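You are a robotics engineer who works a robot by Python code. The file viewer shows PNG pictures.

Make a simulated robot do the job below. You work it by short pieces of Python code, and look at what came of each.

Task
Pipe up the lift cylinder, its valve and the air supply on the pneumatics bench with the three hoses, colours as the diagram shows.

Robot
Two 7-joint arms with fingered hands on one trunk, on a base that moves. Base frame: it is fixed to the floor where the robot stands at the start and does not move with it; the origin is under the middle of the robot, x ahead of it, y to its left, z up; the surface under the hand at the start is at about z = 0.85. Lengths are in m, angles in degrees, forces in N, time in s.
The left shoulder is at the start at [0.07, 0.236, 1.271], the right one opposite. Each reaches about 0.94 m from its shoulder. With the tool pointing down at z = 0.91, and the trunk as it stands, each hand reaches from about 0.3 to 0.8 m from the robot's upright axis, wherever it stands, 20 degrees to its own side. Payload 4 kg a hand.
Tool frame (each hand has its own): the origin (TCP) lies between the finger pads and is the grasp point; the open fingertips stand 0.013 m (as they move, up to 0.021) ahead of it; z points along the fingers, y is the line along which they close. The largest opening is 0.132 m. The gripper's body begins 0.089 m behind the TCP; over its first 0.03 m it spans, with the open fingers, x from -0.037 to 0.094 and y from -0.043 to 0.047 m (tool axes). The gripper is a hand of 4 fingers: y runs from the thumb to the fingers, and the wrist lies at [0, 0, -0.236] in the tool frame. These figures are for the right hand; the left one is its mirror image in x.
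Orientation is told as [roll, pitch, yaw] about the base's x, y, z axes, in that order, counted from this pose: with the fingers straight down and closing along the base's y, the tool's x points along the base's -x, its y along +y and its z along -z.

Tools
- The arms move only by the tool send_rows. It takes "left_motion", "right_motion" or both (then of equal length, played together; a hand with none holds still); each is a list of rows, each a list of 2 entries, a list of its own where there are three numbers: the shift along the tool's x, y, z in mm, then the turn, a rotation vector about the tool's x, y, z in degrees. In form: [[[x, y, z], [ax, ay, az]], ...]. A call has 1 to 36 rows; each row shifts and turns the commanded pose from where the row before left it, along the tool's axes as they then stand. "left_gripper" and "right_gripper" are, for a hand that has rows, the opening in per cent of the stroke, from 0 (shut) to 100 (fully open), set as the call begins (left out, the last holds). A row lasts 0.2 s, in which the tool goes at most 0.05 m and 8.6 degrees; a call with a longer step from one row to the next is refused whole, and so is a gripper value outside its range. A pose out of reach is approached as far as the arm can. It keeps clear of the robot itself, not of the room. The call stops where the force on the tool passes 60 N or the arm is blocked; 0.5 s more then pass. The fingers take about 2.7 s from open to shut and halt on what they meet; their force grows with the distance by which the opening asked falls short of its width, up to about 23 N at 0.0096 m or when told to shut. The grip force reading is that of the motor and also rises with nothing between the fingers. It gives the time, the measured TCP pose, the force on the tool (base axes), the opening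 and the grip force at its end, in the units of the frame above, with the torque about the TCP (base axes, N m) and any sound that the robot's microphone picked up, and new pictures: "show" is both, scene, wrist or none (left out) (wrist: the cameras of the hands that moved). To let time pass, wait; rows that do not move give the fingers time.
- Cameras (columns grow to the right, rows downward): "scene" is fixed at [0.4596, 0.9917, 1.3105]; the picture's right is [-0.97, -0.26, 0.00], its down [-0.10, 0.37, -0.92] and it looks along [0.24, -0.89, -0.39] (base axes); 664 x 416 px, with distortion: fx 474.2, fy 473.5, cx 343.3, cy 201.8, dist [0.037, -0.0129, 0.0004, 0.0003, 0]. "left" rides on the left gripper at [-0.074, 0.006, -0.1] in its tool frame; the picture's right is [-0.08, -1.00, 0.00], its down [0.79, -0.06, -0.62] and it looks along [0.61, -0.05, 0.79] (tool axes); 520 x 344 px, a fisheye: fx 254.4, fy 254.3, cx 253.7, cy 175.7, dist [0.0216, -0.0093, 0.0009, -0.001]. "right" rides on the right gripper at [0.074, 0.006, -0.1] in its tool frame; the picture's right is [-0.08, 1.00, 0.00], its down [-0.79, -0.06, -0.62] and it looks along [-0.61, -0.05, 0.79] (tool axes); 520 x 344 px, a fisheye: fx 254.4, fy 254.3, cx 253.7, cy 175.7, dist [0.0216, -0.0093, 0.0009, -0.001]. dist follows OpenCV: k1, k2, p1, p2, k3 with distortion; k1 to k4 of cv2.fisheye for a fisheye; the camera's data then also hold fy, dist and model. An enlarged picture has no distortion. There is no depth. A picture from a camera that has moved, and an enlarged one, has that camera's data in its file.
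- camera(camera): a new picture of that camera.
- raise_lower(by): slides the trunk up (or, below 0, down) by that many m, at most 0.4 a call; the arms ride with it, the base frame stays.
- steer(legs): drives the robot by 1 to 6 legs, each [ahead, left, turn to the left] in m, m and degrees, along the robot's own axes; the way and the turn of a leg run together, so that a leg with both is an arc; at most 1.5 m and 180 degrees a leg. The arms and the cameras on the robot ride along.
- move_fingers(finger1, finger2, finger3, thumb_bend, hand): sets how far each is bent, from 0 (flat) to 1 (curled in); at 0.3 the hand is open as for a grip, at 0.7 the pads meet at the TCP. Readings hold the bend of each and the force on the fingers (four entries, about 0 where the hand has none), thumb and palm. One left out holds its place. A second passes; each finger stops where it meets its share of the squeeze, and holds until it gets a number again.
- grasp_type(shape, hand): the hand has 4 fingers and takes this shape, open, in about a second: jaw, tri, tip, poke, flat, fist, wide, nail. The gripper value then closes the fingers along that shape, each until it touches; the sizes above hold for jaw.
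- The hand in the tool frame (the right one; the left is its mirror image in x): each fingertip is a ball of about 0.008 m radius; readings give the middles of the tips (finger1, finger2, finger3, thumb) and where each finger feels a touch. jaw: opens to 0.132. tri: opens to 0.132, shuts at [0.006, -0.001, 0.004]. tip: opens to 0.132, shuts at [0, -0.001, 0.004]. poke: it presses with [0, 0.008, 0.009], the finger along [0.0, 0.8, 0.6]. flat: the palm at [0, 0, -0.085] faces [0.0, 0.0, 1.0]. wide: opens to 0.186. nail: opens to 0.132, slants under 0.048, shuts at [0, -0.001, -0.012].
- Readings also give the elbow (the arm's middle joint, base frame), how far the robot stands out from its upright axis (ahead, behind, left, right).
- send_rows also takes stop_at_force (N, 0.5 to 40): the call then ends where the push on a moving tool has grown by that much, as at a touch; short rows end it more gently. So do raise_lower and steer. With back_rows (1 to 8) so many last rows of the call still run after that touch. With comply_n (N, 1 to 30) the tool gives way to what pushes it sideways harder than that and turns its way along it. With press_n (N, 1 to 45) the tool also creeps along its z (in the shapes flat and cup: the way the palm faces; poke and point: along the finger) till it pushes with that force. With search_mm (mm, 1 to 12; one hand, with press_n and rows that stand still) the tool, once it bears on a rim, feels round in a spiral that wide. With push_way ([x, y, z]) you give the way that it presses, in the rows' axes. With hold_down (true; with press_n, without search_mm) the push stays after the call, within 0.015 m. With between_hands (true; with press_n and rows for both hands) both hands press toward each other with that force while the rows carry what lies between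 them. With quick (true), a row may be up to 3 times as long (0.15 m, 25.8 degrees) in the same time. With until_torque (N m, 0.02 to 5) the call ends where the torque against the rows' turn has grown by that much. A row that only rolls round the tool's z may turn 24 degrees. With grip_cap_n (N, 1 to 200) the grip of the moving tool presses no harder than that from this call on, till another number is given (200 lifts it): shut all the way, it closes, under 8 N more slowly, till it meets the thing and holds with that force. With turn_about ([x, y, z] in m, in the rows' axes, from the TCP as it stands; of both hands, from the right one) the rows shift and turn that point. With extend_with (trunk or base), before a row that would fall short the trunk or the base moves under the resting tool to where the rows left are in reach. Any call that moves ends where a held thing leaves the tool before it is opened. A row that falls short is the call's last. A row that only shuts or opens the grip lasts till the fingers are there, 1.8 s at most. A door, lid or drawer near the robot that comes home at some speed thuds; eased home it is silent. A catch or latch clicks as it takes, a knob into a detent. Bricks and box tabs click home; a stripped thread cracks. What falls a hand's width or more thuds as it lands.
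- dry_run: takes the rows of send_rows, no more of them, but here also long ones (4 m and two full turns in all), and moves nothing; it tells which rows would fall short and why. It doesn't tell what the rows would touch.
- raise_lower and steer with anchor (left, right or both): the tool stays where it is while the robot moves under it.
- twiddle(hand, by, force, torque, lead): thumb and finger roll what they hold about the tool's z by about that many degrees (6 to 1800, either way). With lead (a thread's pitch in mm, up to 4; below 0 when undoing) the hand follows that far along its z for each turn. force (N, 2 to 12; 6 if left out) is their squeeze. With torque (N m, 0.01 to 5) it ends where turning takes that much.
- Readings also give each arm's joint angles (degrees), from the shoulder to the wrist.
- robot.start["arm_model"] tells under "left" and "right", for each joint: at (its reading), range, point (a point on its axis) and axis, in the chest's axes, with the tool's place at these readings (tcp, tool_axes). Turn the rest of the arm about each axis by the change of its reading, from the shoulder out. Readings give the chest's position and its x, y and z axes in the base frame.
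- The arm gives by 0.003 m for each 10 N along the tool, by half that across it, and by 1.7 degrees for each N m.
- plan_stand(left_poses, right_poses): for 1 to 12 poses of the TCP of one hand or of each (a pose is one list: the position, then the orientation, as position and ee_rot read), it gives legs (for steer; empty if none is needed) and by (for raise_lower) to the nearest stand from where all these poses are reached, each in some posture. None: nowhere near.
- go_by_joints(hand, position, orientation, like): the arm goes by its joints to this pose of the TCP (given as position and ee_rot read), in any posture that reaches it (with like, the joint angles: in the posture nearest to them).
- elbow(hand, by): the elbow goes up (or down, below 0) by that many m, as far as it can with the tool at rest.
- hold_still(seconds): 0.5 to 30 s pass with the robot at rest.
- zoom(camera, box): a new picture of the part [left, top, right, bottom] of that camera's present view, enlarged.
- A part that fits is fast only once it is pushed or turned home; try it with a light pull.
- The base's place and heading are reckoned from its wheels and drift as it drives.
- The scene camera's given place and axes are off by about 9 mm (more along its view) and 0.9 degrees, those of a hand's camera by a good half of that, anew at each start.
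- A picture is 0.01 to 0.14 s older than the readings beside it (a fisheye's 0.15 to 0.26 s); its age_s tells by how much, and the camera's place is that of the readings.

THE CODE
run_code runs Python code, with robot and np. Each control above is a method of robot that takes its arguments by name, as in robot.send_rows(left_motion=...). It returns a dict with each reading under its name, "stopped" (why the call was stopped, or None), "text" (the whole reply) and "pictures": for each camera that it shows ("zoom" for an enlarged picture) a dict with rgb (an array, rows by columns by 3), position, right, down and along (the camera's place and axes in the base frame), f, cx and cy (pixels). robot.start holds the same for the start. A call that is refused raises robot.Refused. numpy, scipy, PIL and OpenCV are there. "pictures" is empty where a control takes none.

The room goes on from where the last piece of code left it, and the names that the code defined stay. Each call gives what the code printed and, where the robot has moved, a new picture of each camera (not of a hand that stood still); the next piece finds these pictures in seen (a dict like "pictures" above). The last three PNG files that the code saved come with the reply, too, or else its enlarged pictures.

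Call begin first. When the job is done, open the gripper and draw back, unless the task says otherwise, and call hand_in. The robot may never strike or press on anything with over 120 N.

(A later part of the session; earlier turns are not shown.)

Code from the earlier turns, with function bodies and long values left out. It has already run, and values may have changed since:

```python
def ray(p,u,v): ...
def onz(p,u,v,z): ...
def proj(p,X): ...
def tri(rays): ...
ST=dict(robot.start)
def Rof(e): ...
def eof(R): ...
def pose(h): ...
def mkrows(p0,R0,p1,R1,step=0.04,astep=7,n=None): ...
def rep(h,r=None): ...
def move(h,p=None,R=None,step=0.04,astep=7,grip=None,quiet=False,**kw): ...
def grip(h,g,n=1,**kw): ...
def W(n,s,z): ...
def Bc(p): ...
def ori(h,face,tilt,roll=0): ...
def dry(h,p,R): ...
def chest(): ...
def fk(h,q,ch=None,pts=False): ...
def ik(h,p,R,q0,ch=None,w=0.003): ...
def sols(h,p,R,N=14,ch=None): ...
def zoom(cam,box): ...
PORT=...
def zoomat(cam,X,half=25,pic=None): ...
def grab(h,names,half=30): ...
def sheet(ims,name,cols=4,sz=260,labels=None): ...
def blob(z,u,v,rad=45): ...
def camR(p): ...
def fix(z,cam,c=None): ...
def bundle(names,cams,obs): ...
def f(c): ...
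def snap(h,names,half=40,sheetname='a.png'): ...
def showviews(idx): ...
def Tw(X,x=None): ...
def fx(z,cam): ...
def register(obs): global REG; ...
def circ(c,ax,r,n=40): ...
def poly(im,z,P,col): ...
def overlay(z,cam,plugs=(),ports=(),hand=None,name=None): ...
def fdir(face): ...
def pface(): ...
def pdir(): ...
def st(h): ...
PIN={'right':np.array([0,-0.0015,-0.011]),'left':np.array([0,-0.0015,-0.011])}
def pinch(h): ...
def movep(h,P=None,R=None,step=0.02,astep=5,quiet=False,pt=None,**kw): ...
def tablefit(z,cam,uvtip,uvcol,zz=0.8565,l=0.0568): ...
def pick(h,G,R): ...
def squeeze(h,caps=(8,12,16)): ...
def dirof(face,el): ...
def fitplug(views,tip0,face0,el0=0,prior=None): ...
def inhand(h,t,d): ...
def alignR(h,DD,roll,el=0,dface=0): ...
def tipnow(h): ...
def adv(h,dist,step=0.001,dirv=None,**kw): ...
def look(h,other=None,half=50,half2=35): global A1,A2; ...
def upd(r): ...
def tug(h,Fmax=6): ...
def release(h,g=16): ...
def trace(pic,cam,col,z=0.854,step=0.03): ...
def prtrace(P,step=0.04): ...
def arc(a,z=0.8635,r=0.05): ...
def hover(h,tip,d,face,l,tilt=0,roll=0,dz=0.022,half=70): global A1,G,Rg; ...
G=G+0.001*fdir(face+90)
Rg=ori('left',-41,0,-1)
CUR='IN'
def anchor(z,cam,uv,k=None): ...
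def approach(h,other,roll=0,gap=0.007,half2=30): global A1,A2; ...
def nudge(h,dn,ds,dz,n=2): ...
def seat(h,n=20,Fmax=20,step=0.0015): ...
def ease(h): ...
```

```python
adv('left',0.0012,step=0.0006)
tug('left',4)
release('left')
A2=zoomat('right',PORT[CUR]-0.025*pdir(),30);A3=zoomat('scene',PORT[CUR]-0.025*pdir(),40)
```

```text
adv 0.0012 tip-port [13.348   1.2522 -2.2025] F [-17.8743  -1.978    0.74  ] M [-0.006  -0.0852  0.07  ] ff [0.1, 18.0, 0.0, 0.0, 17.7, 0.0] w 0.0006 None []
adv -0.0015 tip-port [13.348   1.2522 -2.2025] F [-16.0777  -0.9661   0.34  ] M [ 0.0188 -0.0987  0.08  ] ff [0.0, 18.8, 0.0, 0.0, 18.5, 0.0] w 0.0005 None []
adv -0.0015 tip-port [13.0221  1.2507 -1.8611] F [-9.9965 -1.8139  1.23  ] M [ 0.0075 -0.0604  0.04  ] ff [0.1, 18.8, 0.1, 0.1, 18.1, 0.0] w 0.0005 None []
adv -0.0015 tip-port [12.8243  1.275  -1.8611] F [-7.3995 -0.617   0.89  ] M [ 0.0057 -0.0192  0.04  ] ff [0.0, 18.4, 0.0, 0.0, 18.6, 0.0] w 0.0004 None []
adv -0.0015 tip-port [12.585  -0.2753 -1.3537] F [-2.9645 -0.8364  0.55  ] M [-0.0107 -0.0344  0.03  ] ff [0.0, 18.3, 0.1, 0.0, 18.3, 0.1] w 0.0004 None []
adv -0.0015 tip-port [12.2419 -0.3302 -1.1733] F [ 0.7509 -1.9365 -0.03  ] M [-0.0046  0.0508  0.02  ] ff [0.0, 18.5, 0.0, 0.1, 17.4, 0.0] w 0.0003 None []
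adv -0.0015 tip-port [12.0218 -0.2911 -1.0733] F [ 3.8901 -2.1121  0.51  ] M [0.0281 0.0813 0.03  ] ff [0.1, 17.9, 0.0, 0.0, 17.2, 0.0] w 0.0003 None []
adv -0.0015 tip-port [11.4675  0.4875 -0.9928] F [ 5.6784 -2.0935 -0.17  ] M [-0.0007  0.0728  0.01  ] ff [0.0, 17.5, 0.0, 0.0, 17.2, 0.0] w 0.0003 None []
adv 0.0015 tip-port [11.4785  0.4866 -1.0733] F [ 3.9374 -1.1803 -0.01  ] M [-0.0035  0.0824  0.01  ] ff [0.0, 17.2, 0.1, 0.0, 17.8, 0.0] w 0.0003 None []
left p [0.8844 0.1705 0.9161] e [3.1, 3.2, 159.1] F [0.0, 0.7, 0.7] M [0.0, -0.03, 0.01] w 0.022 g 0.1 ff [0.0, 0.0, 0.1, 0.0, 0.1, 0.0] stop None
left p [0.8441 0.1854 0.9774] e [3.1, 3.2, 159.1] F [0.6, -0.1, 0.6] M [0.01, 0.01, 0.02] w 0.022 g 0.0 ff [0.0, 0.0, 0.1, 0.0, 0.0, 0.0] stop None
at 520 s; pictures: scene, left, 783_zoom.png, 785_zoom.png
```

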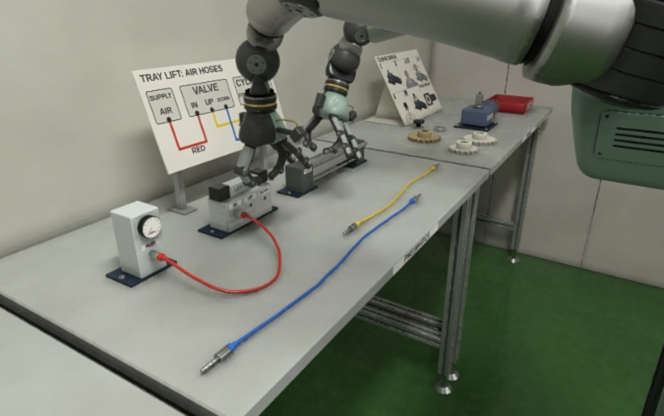

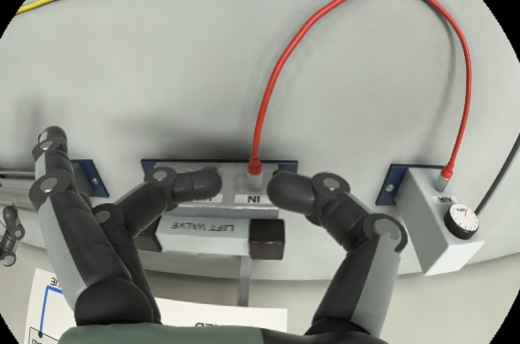

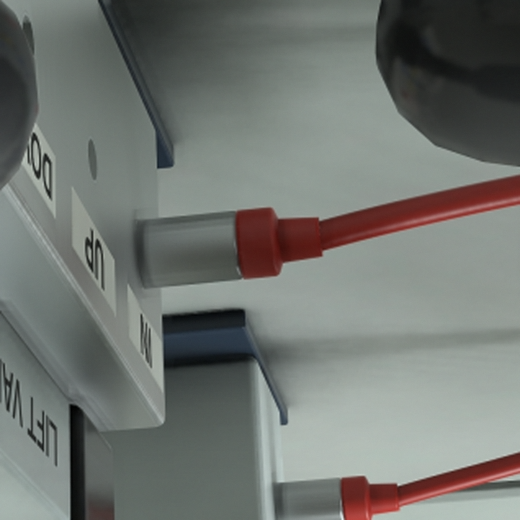

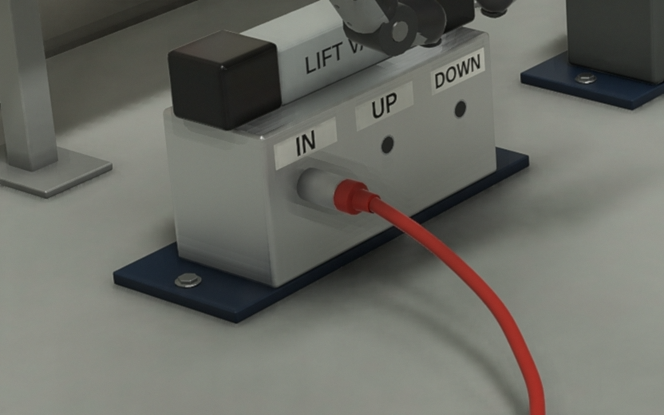

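```python
move('left',W(0.72,0.60,1.03),ori('left',-40,15),quiet=True)
move('left',W(0.76,0.62,1.01),ori('left',-80,20));print(ST['left_joint angles'])
move('right',W(0.66,0.25,0.97),ori('right',92,10),quiet=True);grip('right',18,n=4)
movep('right',W(0.64,0.275,0.92),ori('right',92,8));upd(robot.hold_still(seconds=0.7));print(ST['right_joint angles'])
A1=zoomat('right',W(0.635,0.285,0.857),65);A2=zoomat('scene',W(0.635,0.285,0.857),40)
```

```text
left p [0.9054 0.3768 1.0122] e [-0.2, 19.8, 83.3] F [-0.1, -1.1, 0.5] M [-0.01, -0.01, -0.03] w 0.0219 g 0.1 ff [0.0, 0.0, 0.1, 0.0, 0.0, 0.1] stop None
[110.9, 42.4, -125.8, 63.4, -64.7, 39.8, -54.0]
right p [0.6896 0.0819 0.9105] e [-0.1, -8.2, 75.5] F [0.4, 0.4, 0.3] M [0.01, 0.03, 0.01] w 0.0234 g 0.1 ff [0.0, 0.1, 0.0, 0.1, 0.1, 0.1] stop None
   pinch [0.6395 0.2729 0.9214]
[101.3, 10.7, -115.5, 89.4, -58.4, 12.9, -12.2]
at 529 s; pictures: scene, right, left, 794_zoom.png, 796_zoom.png
```

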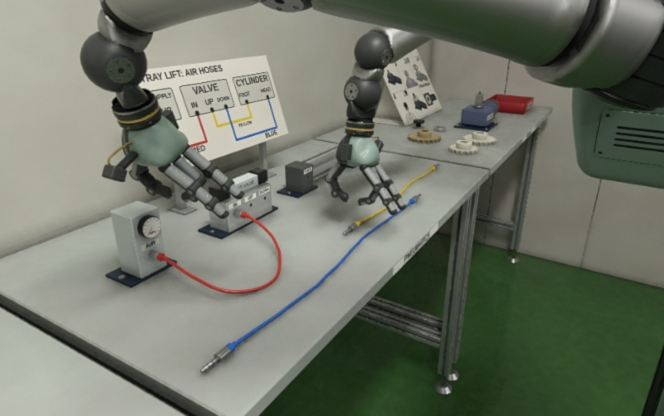

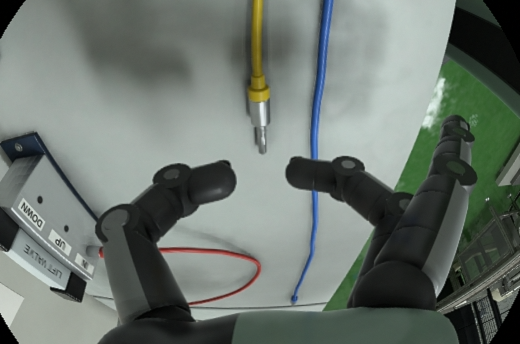

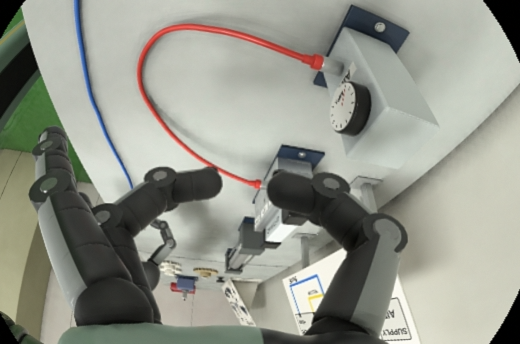

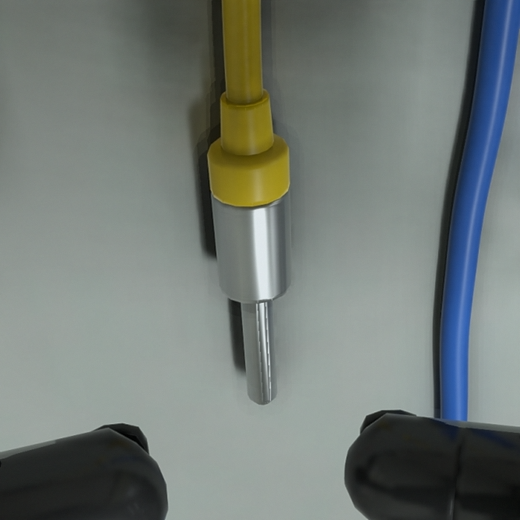

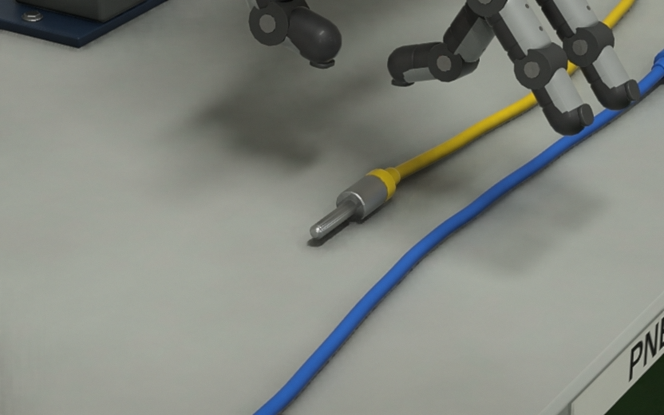

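```python
tip,d,face=tablefit(A1,'right',(263,400),(248,154))
print('blue',Bc(onz(fx(A1,'right'),467,220,0.854)))
grip('right',16,n=3)
hover('right',tip,d,face+10,0.050,8,3)
```

```text
tip [0.6376 0.3152 0.8565] len 0.05535407926987067 face 91.68129613509942
blue [0.5998 0.2758 0.854 ]
right p [0.6855 0.073  0.8663] e [3.3, -7.9, 85.1] F [-0.5, 0.7, -0.4] M [0.0, 0.01, -0.01] w 0.0198 g 0.0 ff [0.0, 0.0, 0.0, 0.1, 0.1, 0.0] stop None
   pinch [0.6389 0.2636 0.8771]
target [0.6391 0.2652 0.8565] [array([0.5445, 0.2209, 0.8786]), array([0.6199, 0.2601, 0.8767]), array([0.5352, 0.265 , 0.8847]), array([0.6564, 0.2678, 0.8765])] [97.6, 8.1, -119.9, 82.7, -56.3, 17.2, -25.5]
at 534 s; pictures: scene, right, a.png
```

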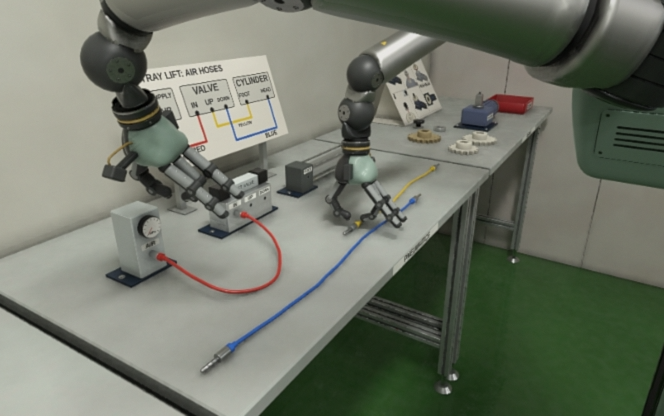

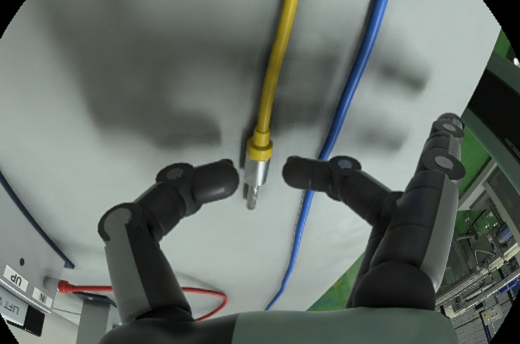

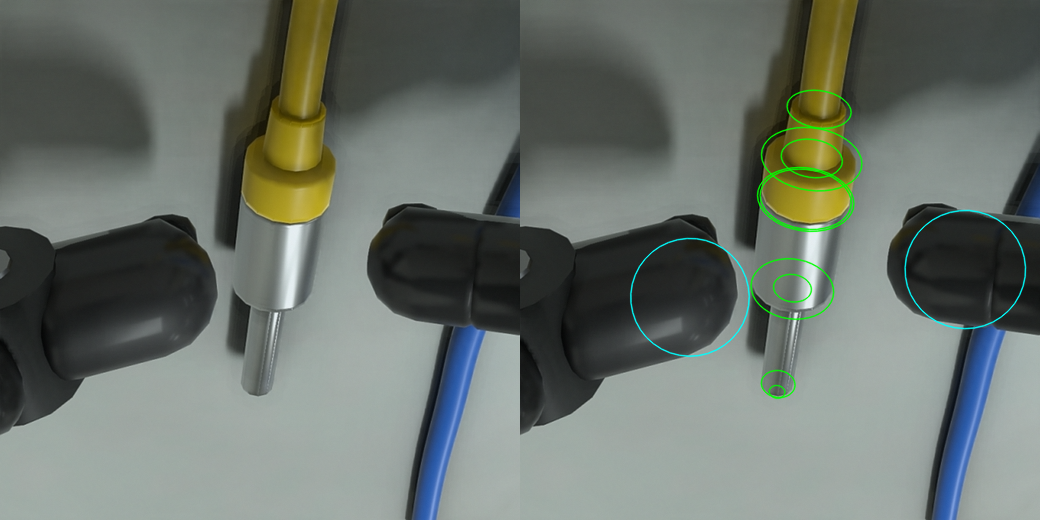

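```python
G=G+0.0017*Rg[:,1]
movep('right',G+[0,0,0.021],Rg,quiet=True)
pick('right',G,Rg)
squeeze('right',(8,12,16))
A1=zoomat('right',pinch('right')+0.012*d,70);A2=zoomat('scene',pinch('right'),40)
```

```text
right p [0.6841 0.0751 0.8485] e [2.8, -8.0, 84.5] F [0.1, -1.8, 2.1] M [0.0, -0.05, -0.01] w 0.0207 g 0.1 ff [0.1, 0.1, 0.0, 0.1, 2.4, 0.0] stop None
   tips [[0.0226, 0.1, -0.0097], [-0.0002, 0.0181, -0.0093], [-0.0229, 0.1002, -0.0095], [-0.0006, -0.0206, -0.0128]] touch [None, None, None, [0.0052, -0.02, -0.0039]] mean [0.2, -0.31, 1.49]
right p [0.6828 0.0745 0.8485] e [3.8, -7.9, 84.6] F [-2.1, 0.4, 4.1] M [-0.09, 0.32, -0.14] w 0.0091 g 5.2 ff [3.7, 3.8, 0.2, 0.0, 4.2, 0.0] stop None
   tips [[0.0231, 0.0934, -0.0054], [-0.0003, 0.0114, -0.0106], [-0.0229, 0.0882, -0.0003], [-0.0002, -0.0155, -0.013]] touch [[0.0237, 0.093, 0.0003], [0.0013, 0.0052, -0.0098], None, [-0.0001, -0.009, -0.0116]] mean [-1.76, 0.68, 3.62]
None
right p [0.6853 0.074  0.8748] e [3.0, -8.0, 84.6] F [-0.2, 0.8, 0.4] M [-0.01, 0.0, -0.05] w 0.0091 g 5.0 ff [0.1, 3.8, 0.1, 0.1, 4.0, 0.1] stop None
   tips [[0.0227, 0.0878, 0.0001], [-0.0003, 0.0114, -0.0106], [-0.0227, 0.0871, -0.0001], [-0.0002, -0.0155, -0.013]] touch [None, [0.0006, 0.0047, -0.01], None, [0.0001, -0.0088, -0.0118]] mean [0.17, 0.04, 0.11]
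8 0.0081 [0.1, 6.5, 0.1, 0.0, 6.8, 0.1] [None, [0.0011, 0.0062, -0.0105], None, [0.0005, -0.0083, -0.0119]] None
12 0.0073 [0.1, 10.3, 0.1, 0.1, 10.5, 0.0] [None, [0.0015, 0.0057, -0.0096], None, [0.0002, -0.008, -0.0117]] None
16 0.0068 [0.0, 14.1, 0.0, 0.1, 14.3, 0.0] [None, [0.0013, 0.0053, -0.0112], None, [0.0004, -0.0083, -0.0119]] None
at 548 s; pictures: scene, right, 818_zoom.png, 820_zoom.png
```

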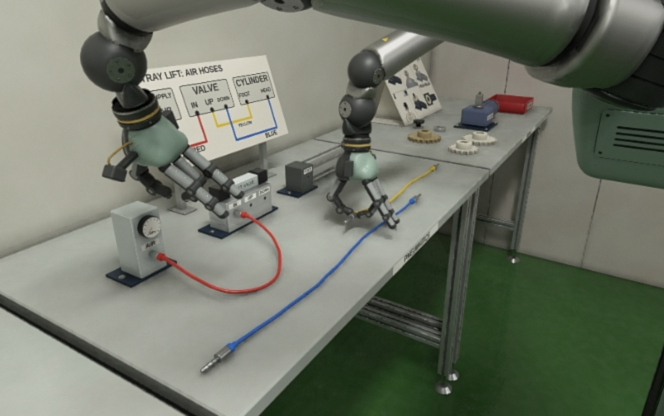

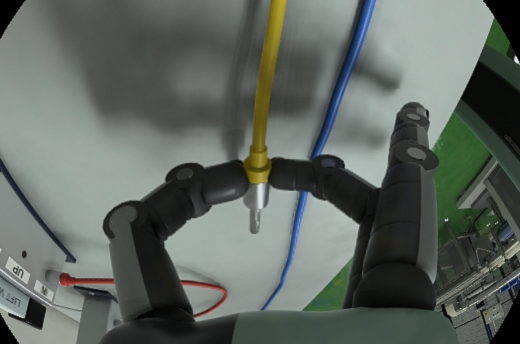

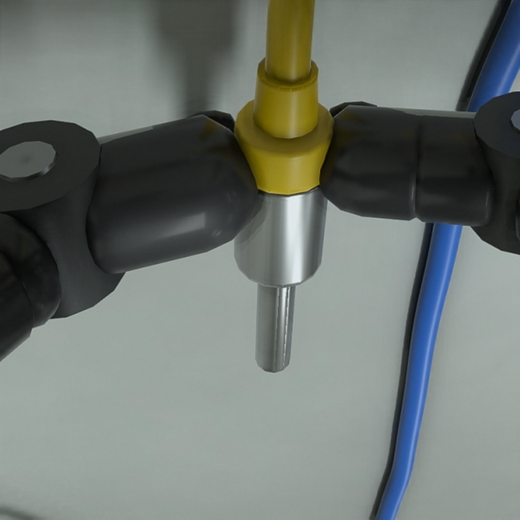

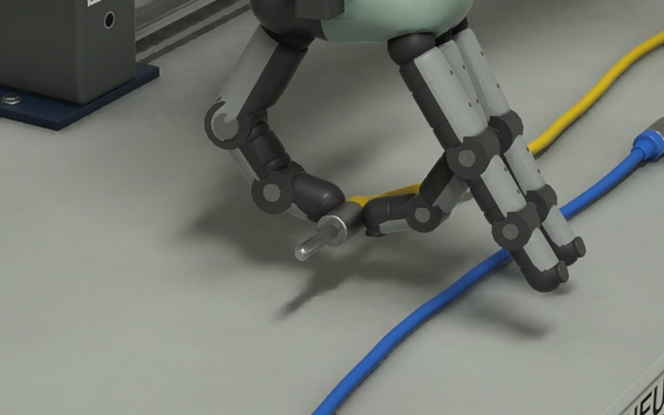

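```python
CUR='UP';pf=pface()
for l in (0.075,0.03):
    R_=ori('right',pf+7,5,20);P_=PORT[CUR]-l*pdir()-R_@PIN['right']
    print(ik('right',P_,R_,ST['right_joint angles']));print(dry('right',P_,R_).split('\n')[0])
```

```text
(array([  87.9242,   -9.898 , -114.7099,   37.2698,  -53.6095,   28.3132,   49.9034]), np.float64(0.0013847832288549642), np.float64(13.101996943511965))
every row is in reach
(array([  85.4663,  -19.886 , -147.    ,   18.5565,  -26.6416,   54.7542,   73.0639]), np.float64(0.020784484569476566), np.float64(1.0516032489249483e-11))
right hand would fall short: row 8 (row 8: joint 3 at its end (1 is at the shoulder); short by 0.007 m and 3.0 degrees; another posture of the arm reaches the last pose; with extend_with the robot looks for a place from which the rows are in reach)
at 548 s; pictures: scene
```

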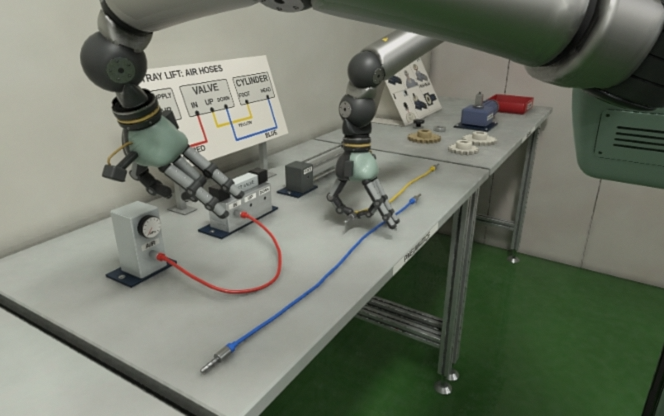

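```python
movep('right',W(0.68,0.28,0.895),step=0.008,stop_at_force=5)
r=upd(robot.steer(legs=[[0.035,0.16,0]],anchor='both'));print(r['robot x, y, heading'],r['stopped'],Bc(r['chest position']));st('right');rep('left')
print(ST['right_joint angles'],ST['left_joint angles'])
R_=ori('right',pf+7,5,20);P_=PORT[CUR]-0.03*pdir()-R_@PIN['right']
print(ik('right',P_,R_,ST['right_joint angles']))
```

```text
right p [0.7294 0.079  0.8832] e [3.2, -8.0, 84.7] F [0.3, 0.0, 0.3] M [0.02, -0.02, 0.01] w 0.0067 g 16.1 ff [0.0, 14.1, 0.1, 0.1, 14.2, 0.1] stop None
   pinch [0.6793 0.2818 0.894 ]
[0.2566, 0.3704, -17.1] None [0.1427 0.4273 1.2718]
right p [0.7282 0.0764 0.8834] e [3.1, -8.1, 84.7] F [-0.7, -0.1, 0.0] M [-0.03, 0.02, 0.02] w 0.0062 g 16.2 ff [0.1, 13.7, 0.0, 0.1, 14.1, 0.0] stop None
   tips [[0.0229, 0.084, 0.002], [0.0006, 0.0102, -0.0098], [-0.0224, 0.0882, -0.0005], [0.0002, -0.015, -0.0136]] touch [None, [0.001, 0.0052, -0.0099], None, [0.0003, -0.008, -0.0109]] mean [0.04, 0.07, -0.18]
left p [0.9035 0.3755 1.0115] e [-0.2, 19.8, 83.3] F [0.5, -0.1, 0.4] M [-0.02, 0.02, 0.03] w 0.0219 g 0.0 ff [0.0, 0.0, 0.0, 0.0, 0.1, 0.0] stop None
[102.6, 27.1, -124.4, 93.1, -55.9, 16.8, -35.7] [108.2, 40.8, -113.0, 86.5, -61.9, 24.7, -29.3]
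(array([  88.1223,   13.0459, -107.418 ,   53.9746,  -57.9477,   22.1093,   38.7766]), np.float64(0.0003077171953750103), np.float64(26.05229749478415))
at 554 s; pictures: scene, right
```

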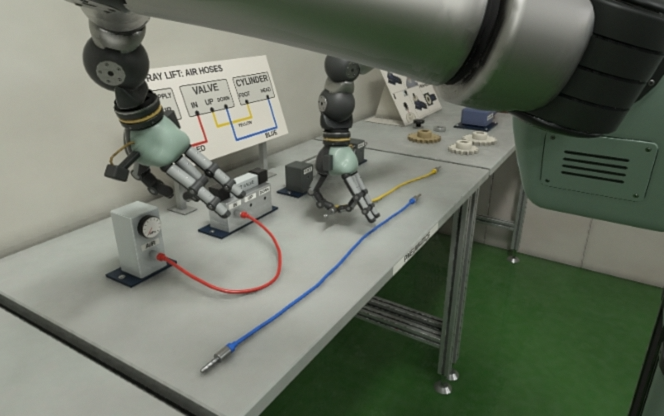

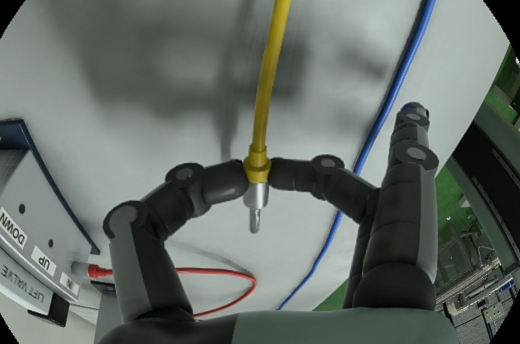

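```python
movep('right',W(0.755,0.31,0.905),ori('right',88,8,12),step=0.008,astep=3,stop_at_force=5,quiet=True)
movep('right',W(0.76,0.345,0.91),ori('right',45,8,22),step=0.008,astep=3,stop_at_force=5,quiet=True)
movep('right',PORT[CUR]-0.08*pdir()+[0,0,0.012],ori('right',pf+7,5,22),step=0.008,astep=3,stop_at_force=5,quiet=True)
movep('right',PORT[CUR]-0.076*pdir()+[0,0,0.003],step=0.004,stop_at_force=3);upd(robot.hold_still(seconds=0.7));st('right');print(ST['right_joint angles'])
X=pinch('right')+0.03*pdir()
A1=zoomat('right',X,65);A2=zoomat('scene',X,40);A3=zoomat('left',X,40)
```

```text
right p [0.8435 0.1417 0.8866] e [21.9, -4.6, -10.0] F [0.7, -0.1, -0.6] M [0.03, -0.03, -0.02] w 0.0058 g 16.0 ff [0.0, 13.8, 0.0, 0.0, 14.0, 0.0] stop None
   pinch [0.7684 0.3699 0.8962]
right p [0.8433 0.1415 0.8866] e [21.9, -4.6, -10.0] F [-0.2, -0.5, -1.4] M [0.01, -0.02, 0.02] w 0.0058 g 16.3 ff [0.0, 13.7, 0.0, 0.0, 13.9, 0.0] stop None
   tips [[0.0229, 0.084, 0.002], [0.0007, 0.0105, -0.0117], [-0.0224, 0.0882, -0.0005], [0.0002, -0.015, -0.0136]] touch [None, [-0.0003, 0.0057, -0.0102], None, [0.0004, -0.0099, -0.0106]] mean [0.03, 0.24, -0.04]
[83.6, 22.9, -95.6, 71.0, -62.4, 10.4, 41.5]
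at 566 s; pictures: scene, right, 834_zoom.png, 836_zoom.png, 838_zoom.png
```

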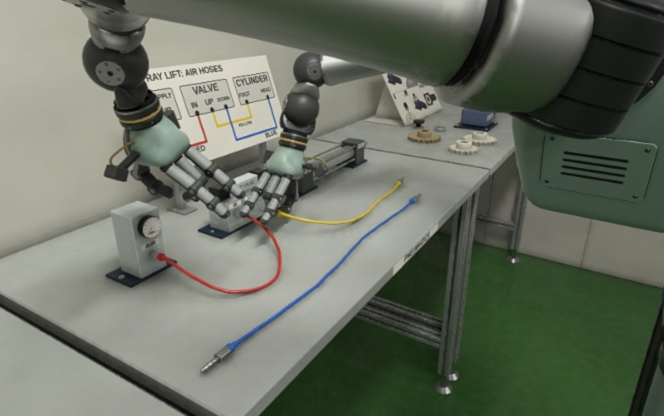

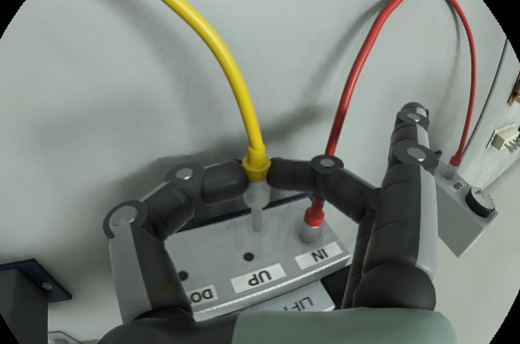

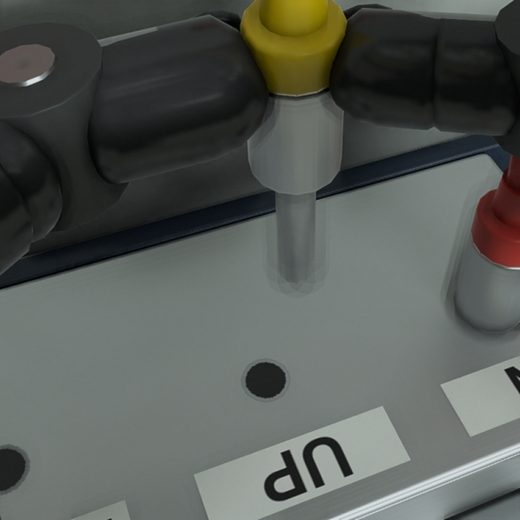

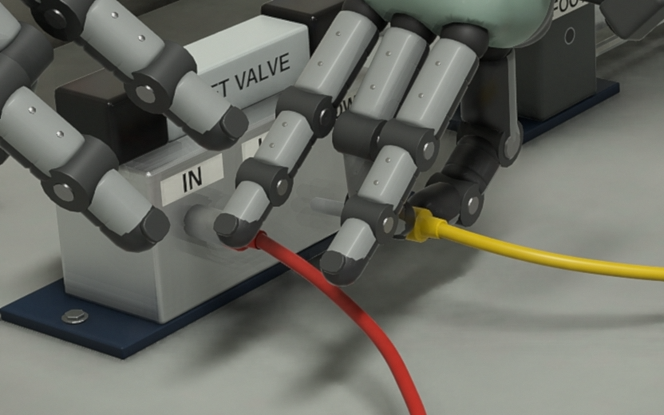

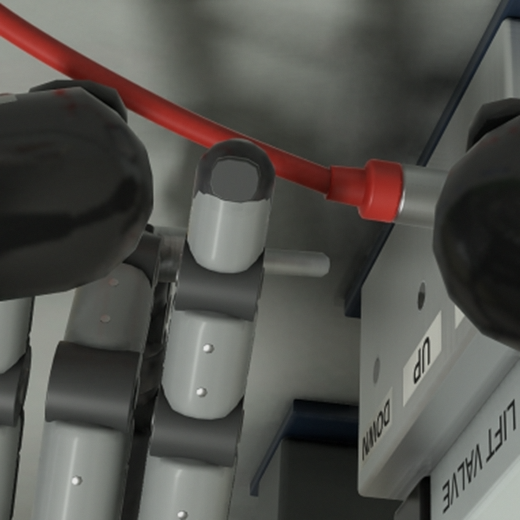

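```python
B1=anchor(A1,'right',(265,380));B3=anchor(A3,'left',(421,296))
tip,d=fitplug([(B1,'right',[('p',0.001,(296,280)),('c',0.049,0.0074,(300,96)),('c',0.029,0.007,(296,194)),('e',0.007,(249,155)),('e',0.007,(343,150)),('e',0.0032,(276,210)),('e',0.0032,(316,210)),('a',(294,10))]),
  (B3,'left',[('p',0.0,(330,265)),('a',(270,261))])],pinch('right')+0.05*pdir(),pf)
TT,DD=inhand('right',tip,d);print(Bc(PORT[CUR]),pf)
overlay(B1,'right',[(tip,d)],[CUR,'DOWN'],name='a.png');overlay(B3,'left',[(tip,d)],[CUR,'DOWN'],name='b.png');overlay(A2,'scene',[(tip,d)],[CUR,'FOOT'],name='c.png');
```

```text
anchor right [0.1398 1.059  0.7411]
anchor left [-1.3055 -0.4459  0.1213]
tip [0.818  0.3759 0.8929] face 3.7 el 0.7 res [-0.2 -0.6 -0.3  0.1  0.4 -0.1 -0.  -0.1 -0.1 -0.1  0.6  0.1 -0.2 -0.2]
in tool [-0.0498 -0.0037 -0.004 ] [-0.9965 -0.0703  0.0456] pinch at l= 0.050064394919108156 off [ 0.0004 -0.0047  0.0013]
[0.8433 0.3706 0.8946] 1.4300254156474077
at 566 s; pictures: a.png, b.png, c.png
```

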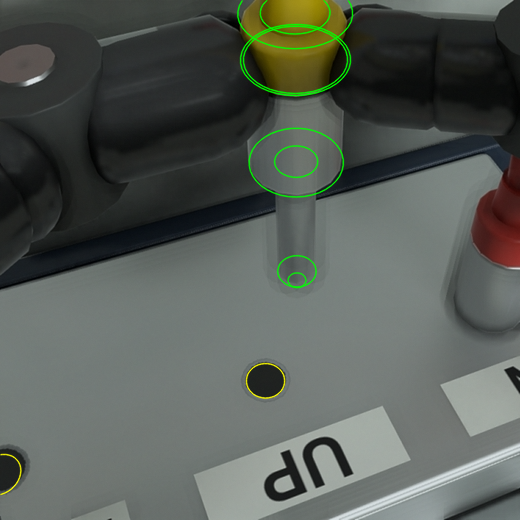

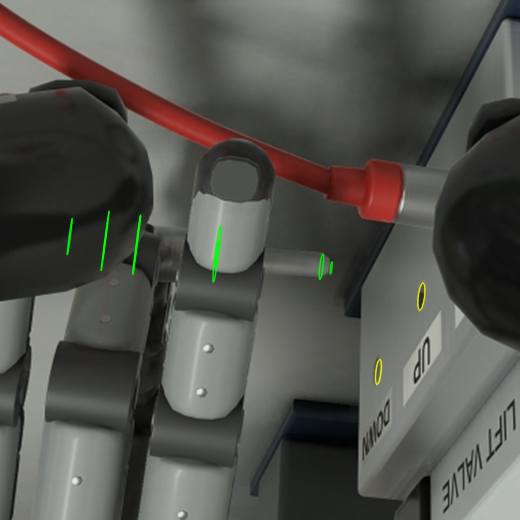

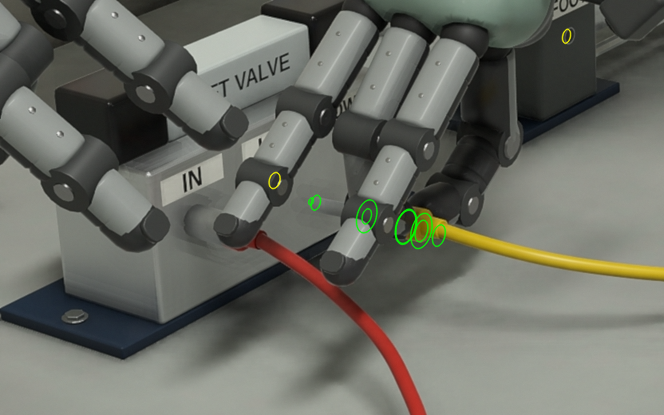

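```python
approach('right','left',22)
```

```text
right p [0.8599 0.132  0.8894] e [22.1, -3.6, -12.4] F [-0.7, 0.5, -0.9] M [0.02, -0.01, 0.0] w 0.006 g 15.8 ff [0.1, 13.6, 0.0, 0.0, 13.7, 0.0] stop None
   pinch [0.7868 0.3652 0.899 ]
tip-port [-6.8253 -1.263   0.9166] [84.0, 20.7, -95.9, 64.8, -63.1, 12.9, 40.6]
at 569 s; pictures: scene, right, a.png, b.png
```

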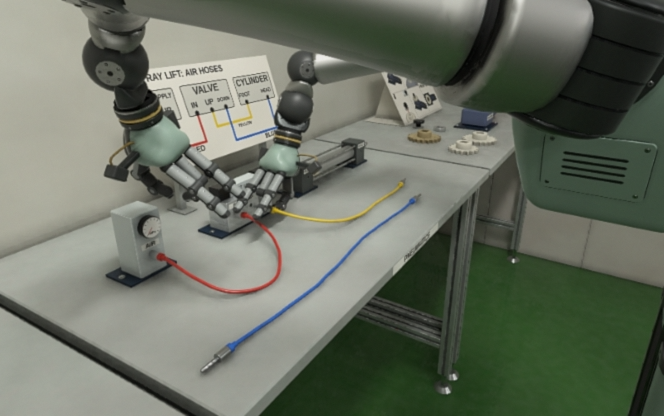

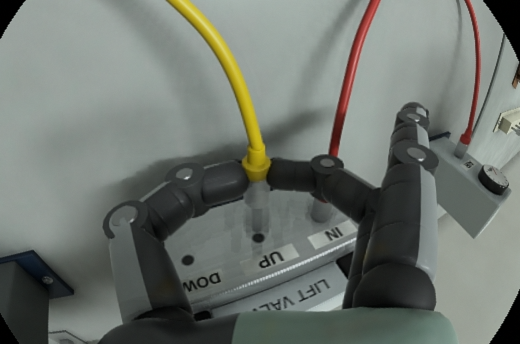

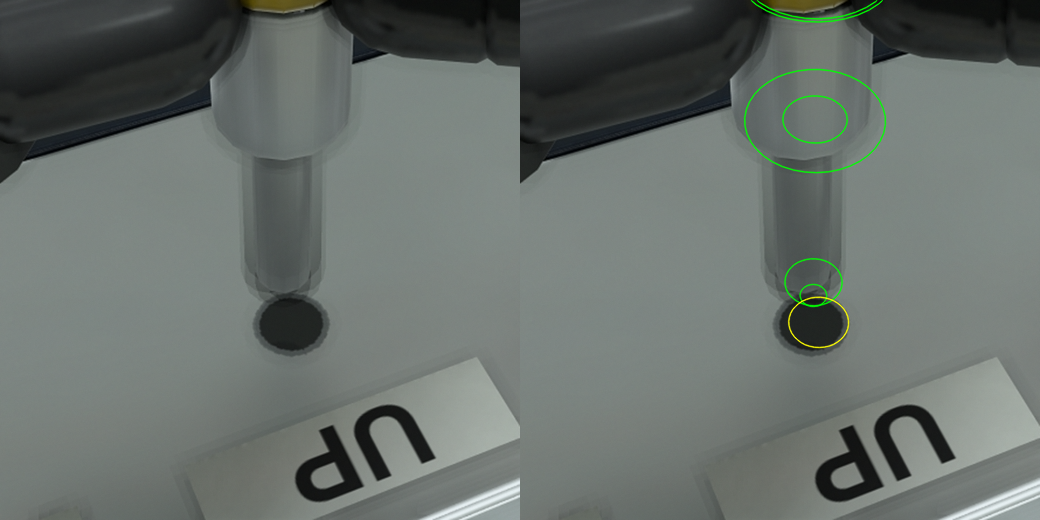

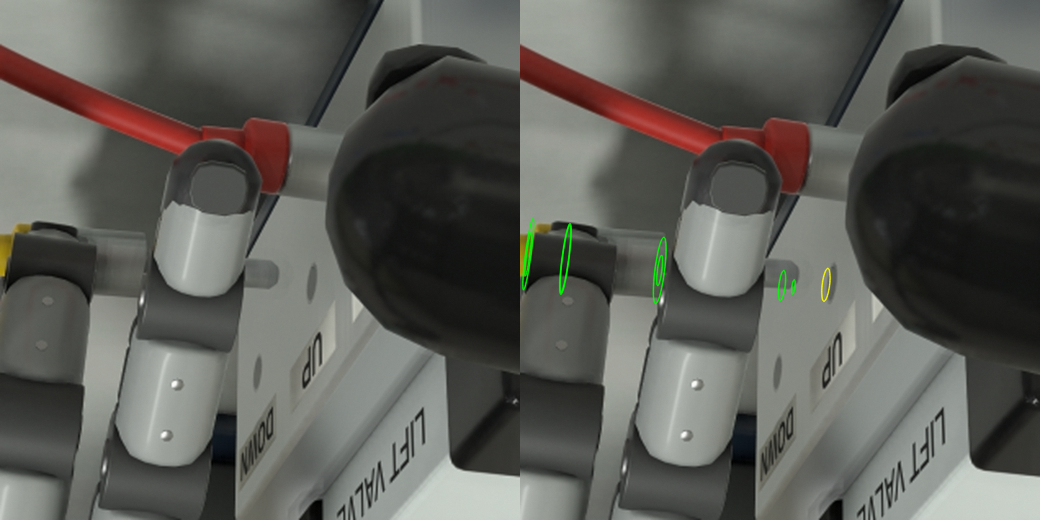

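```python
def reloff(v1,v2):
    rs=[]
    for z,cam,hole,tp in (v1,v2):
        b=anchor(z,cam,hole);rs.append(ray(fx(b,cam),*tp))
    X,e=tri(rs);o=X-PORT[CUR];al=np.dot(o,pdir());lat=Bc(o-al*pdir())*1000
    print('along',al*1000,'lat',lat,e);return lat
lat=reloff((A1,'right',(291,324),(284,287)),(A2,'left',(312,283),(278,275)))
nudge('right',1,-lat[1],-lat[2])
r=adv('right',0.018,stop_at_force=4)
look('right','left')
```

```text
anchor right [-0.1966  0.8614  0.1056]
anchor left [-1.2953 -0.5061  0.2395]
along -7.119996236024575 lat [ 0.0142 -0.5704 -0.7913] [0.000428493565493568, 0.00042849356549364183]
adv 0.018 tip-port [11.1658 -0.9603  0.6302] F [-2.9996  0.6551 -1.1   ] M [-0.0202 -0.0373 -0.01  ] ff [0.0, 13.2, 0.1, 0.0, 12.2, 0.0] w 0.0059 None []
at 574 s; pictures: scene, right, a.png, b.png
```

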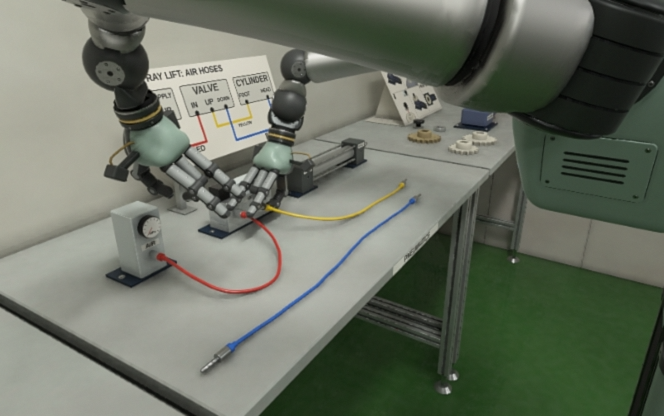

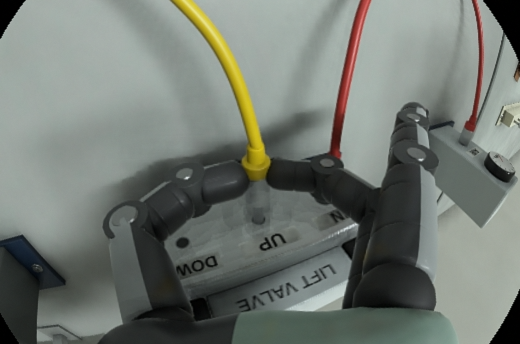

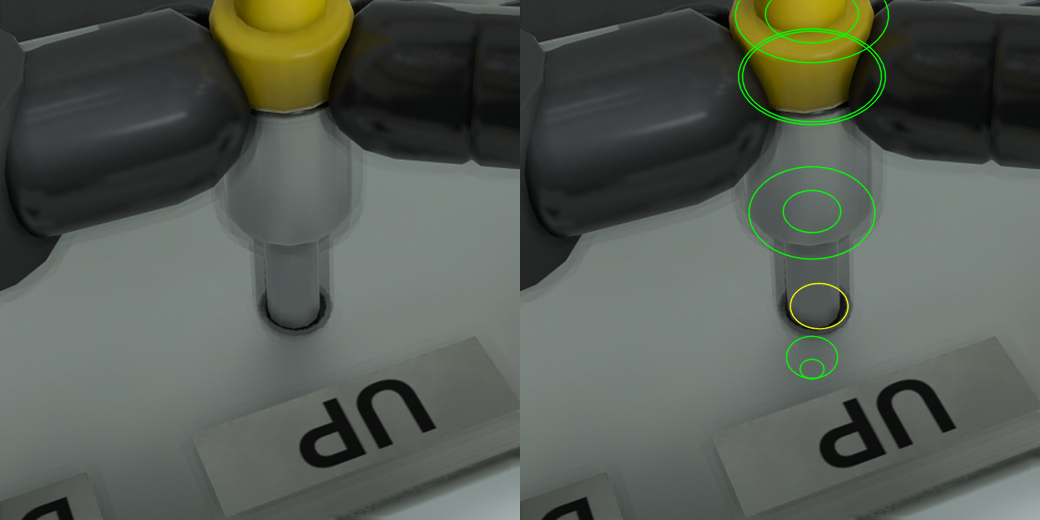

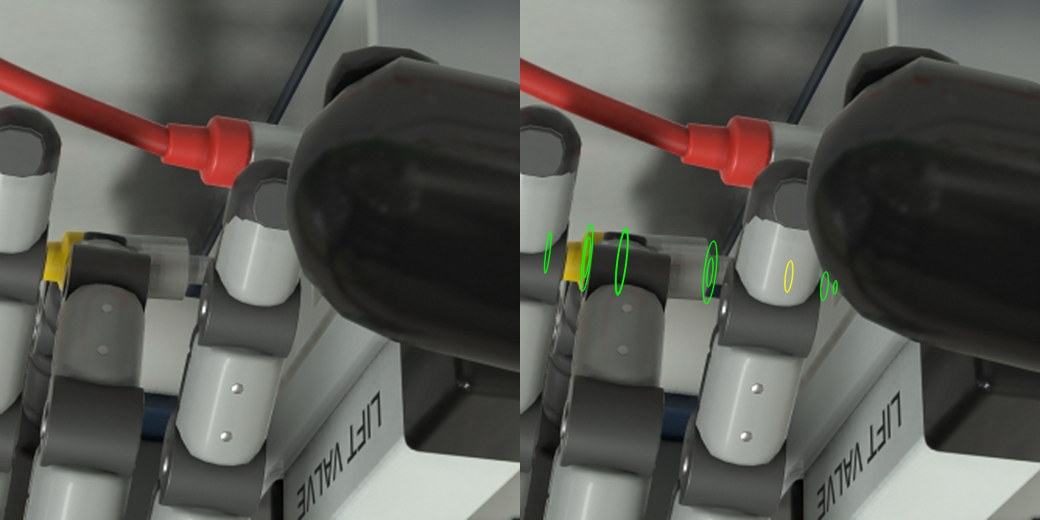

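```python
squeeze('right',(200,))
seat('right',18,Fmax=19)
look('right','left')
```

```text
200 0.0049 [0.0, 20.0, 0.0, 0.0, 19.7, 0.1] [None, [0.0005, 0.0046, -0.0089], None, [-0.0005, -0.0074, -0.0081]] None
adv 0.0015 tip-port [11.5102 -1.0669  0.3302] F [-5.44   -0.4016 -1.54  ] M [ 0.0209 -0.0355 -0.03  ] ff [0.0, 19.8, 0.0, 0.0, 19.8, 0.0] w 0.0049 None []
adv 0.0015 tip-port [12.2027 -0.2359  1.2302] F [-5.6481 -0.4736 -1.13  ] M [ 0.0266 -0.0547 -0.06  ] ff [0.0, 19.7, 0.0, 0.1, 19.7, 0.0] w 0.0049 None []
adv 0.0015 tip-port [12.7069 -0.592   1.0437] F [-7.8522  0.0311 -1.45  ] M [-0.0202 -0.0373 -0.09  ] ff [0.1, 19.9, 0.1, 0.0, 20.0, 0.0] w 0.0046 None []
adv 0.0015 tip-port [14.1876 -1.7178  0.5437] F [-8.9765  0.0944 -1.18  ] M [-0.0163 -0.0153 -0.05  ] ff [0.0, 20.2, 0.1, 0.1, 19.8, 0.0] w 0.0046 None []
adv 0.0015 tip-port [15.2814 -1.1853  0.4437] F [-6.8263 -0.2282 -1.64  ] M [ 0.0142 -0.0479 -0.02  ] ff [0.0, 20.0, 0.0, 0.0, 20.3, 0.0] w 0.0043 None []
adv 0.0015 tip-port [17.2097 -0.3012  0.5437] F [-7.3358  0.3301 -1.97  ] M [ 0.    0.   -0.07] ff [0.0, 19.9, 0.1, 0.0, 19.9, 0.1] w 0.0042 None []
adv 0.0015 tip-port [19.3546 -0.5002  0.6437] F [-7.078   0.6568 -1.43  ] M [-0.0011 -0.0316 -0.08  ] ff [0.0, 20.2, 0.0, 0.0, 20.0, 0.0] w 0.0042 None []
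adv 0.0015 tip-port [21.4055  0.2256 -0.0648] F [-9.7929 -0.5646 -1.02  ] M [ 0.0209 -0.0355 -0.09  ] ff [0.1, 20.1, 0.1, 0.1, 20.5, 0.0] w 0.0042 None []
adv 0.0015 tip-port [20.3603 -0.7279 -1.1648] F [-10.8358   0.0339  -2.14  ] M [ 0.0064 -0.092  -0.14  ] ff [0.1, 19.9, 0.1, 0.0, 21.2, 0.1] w 0.0042 None []
adv 0.0015 tip-port [20.7048 -0.8345 -1.3648] F [-12.0468  -0.0328  -1.09  ] M [ 0.0018 -0.0412 -0.14  ] ff [0.0, 20.2, 0.1, 0.0, 20.6, 0.0] w 0.0041 None []
adv 0.0015 tip-port [21.5556  1.3811  0.0708] F [-13.3692  -0.4976  -1.84  ] M [ 0.0046 -0.0508 -0.18  ] ff [0.0, 19.9, 0.0, 0.0, 21.5, 0.0] w 0.0041 None []
adv 0.0015 tip-port [22.5462 -0.2028 -0.7292] F [-14.9434   0.4859  -1.75  ] M [-0.0135 -0.0249 -0.13  ] ff [0.0, 20.1, 0.1, 0.0, 21.2, 0.1] w 0.0038 None []
adv 0.0015 tip-port [24.2242  0.5009 -1.5157] F [-17.1494  -0.9394  -2.08  ] M [ 0.0103 -0.07   -0.12  ] ff [0.0, 20.4, 0.0, 0.0, 22.5, 0.0] w 0.0041 None []
adv 0.0015 tip-port [26.6739  0.2037  0.2708] F [-12.8472  -0.4994  -2.33  ] M [-0.0011 -0.0316 -0.16  ] ff [0.0, 20.4, 0.1, 0.1, 22.7, 0.0] w 0.004 None []
adv 0.0015 tip-port [27.3628 -0.0095  0.3708] F [-13.8142  -0.6502  -2.56  ] M [ 0.0114 -0.0384 -0.13  ] ff [0.1, 20.5, 0.1, 0.0, 22.8, 0.0] w 0.004 None []
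adv 0.0015 tip-port [28.7549  0.9244  0.4708] F [-13.3242  -0.7554  -2.34  ] M [ 0.0085 -0.0288 -0.14  ] ff [0.0, 20.5, 0.1, 0.1, 22.8, 0.1] w 0.004 None []
adv 0.0015 tip-port [31.1981  1.1266  0.1708] F [-13.2986  -0.2785  -2.17  ] M [ 0.0209 -0.0355 -0.17  ] ff [0.1, 20.4, 0.0, 0.0, 22.7, 0.0] w 0.004 None []
SOUND heard snap
SOUND: heard: snap
adv 0.0015 tip-port [33.2319 -0.457   1.0794] F [-13.2255  -1.0182  -2.3   ] M [-0.0185 -0.0785 -0.11  ] ff [0.1, 20.4, 0.0, 0.1, 23.0, 0.0] w 0.004 None []
snapped True [None, [0.0004, 0.0049, -0.0078], None, [-0.0029, -0.0086, -0.0074]]
at 597 s; pictures: scene, right, a.png, b.png
```

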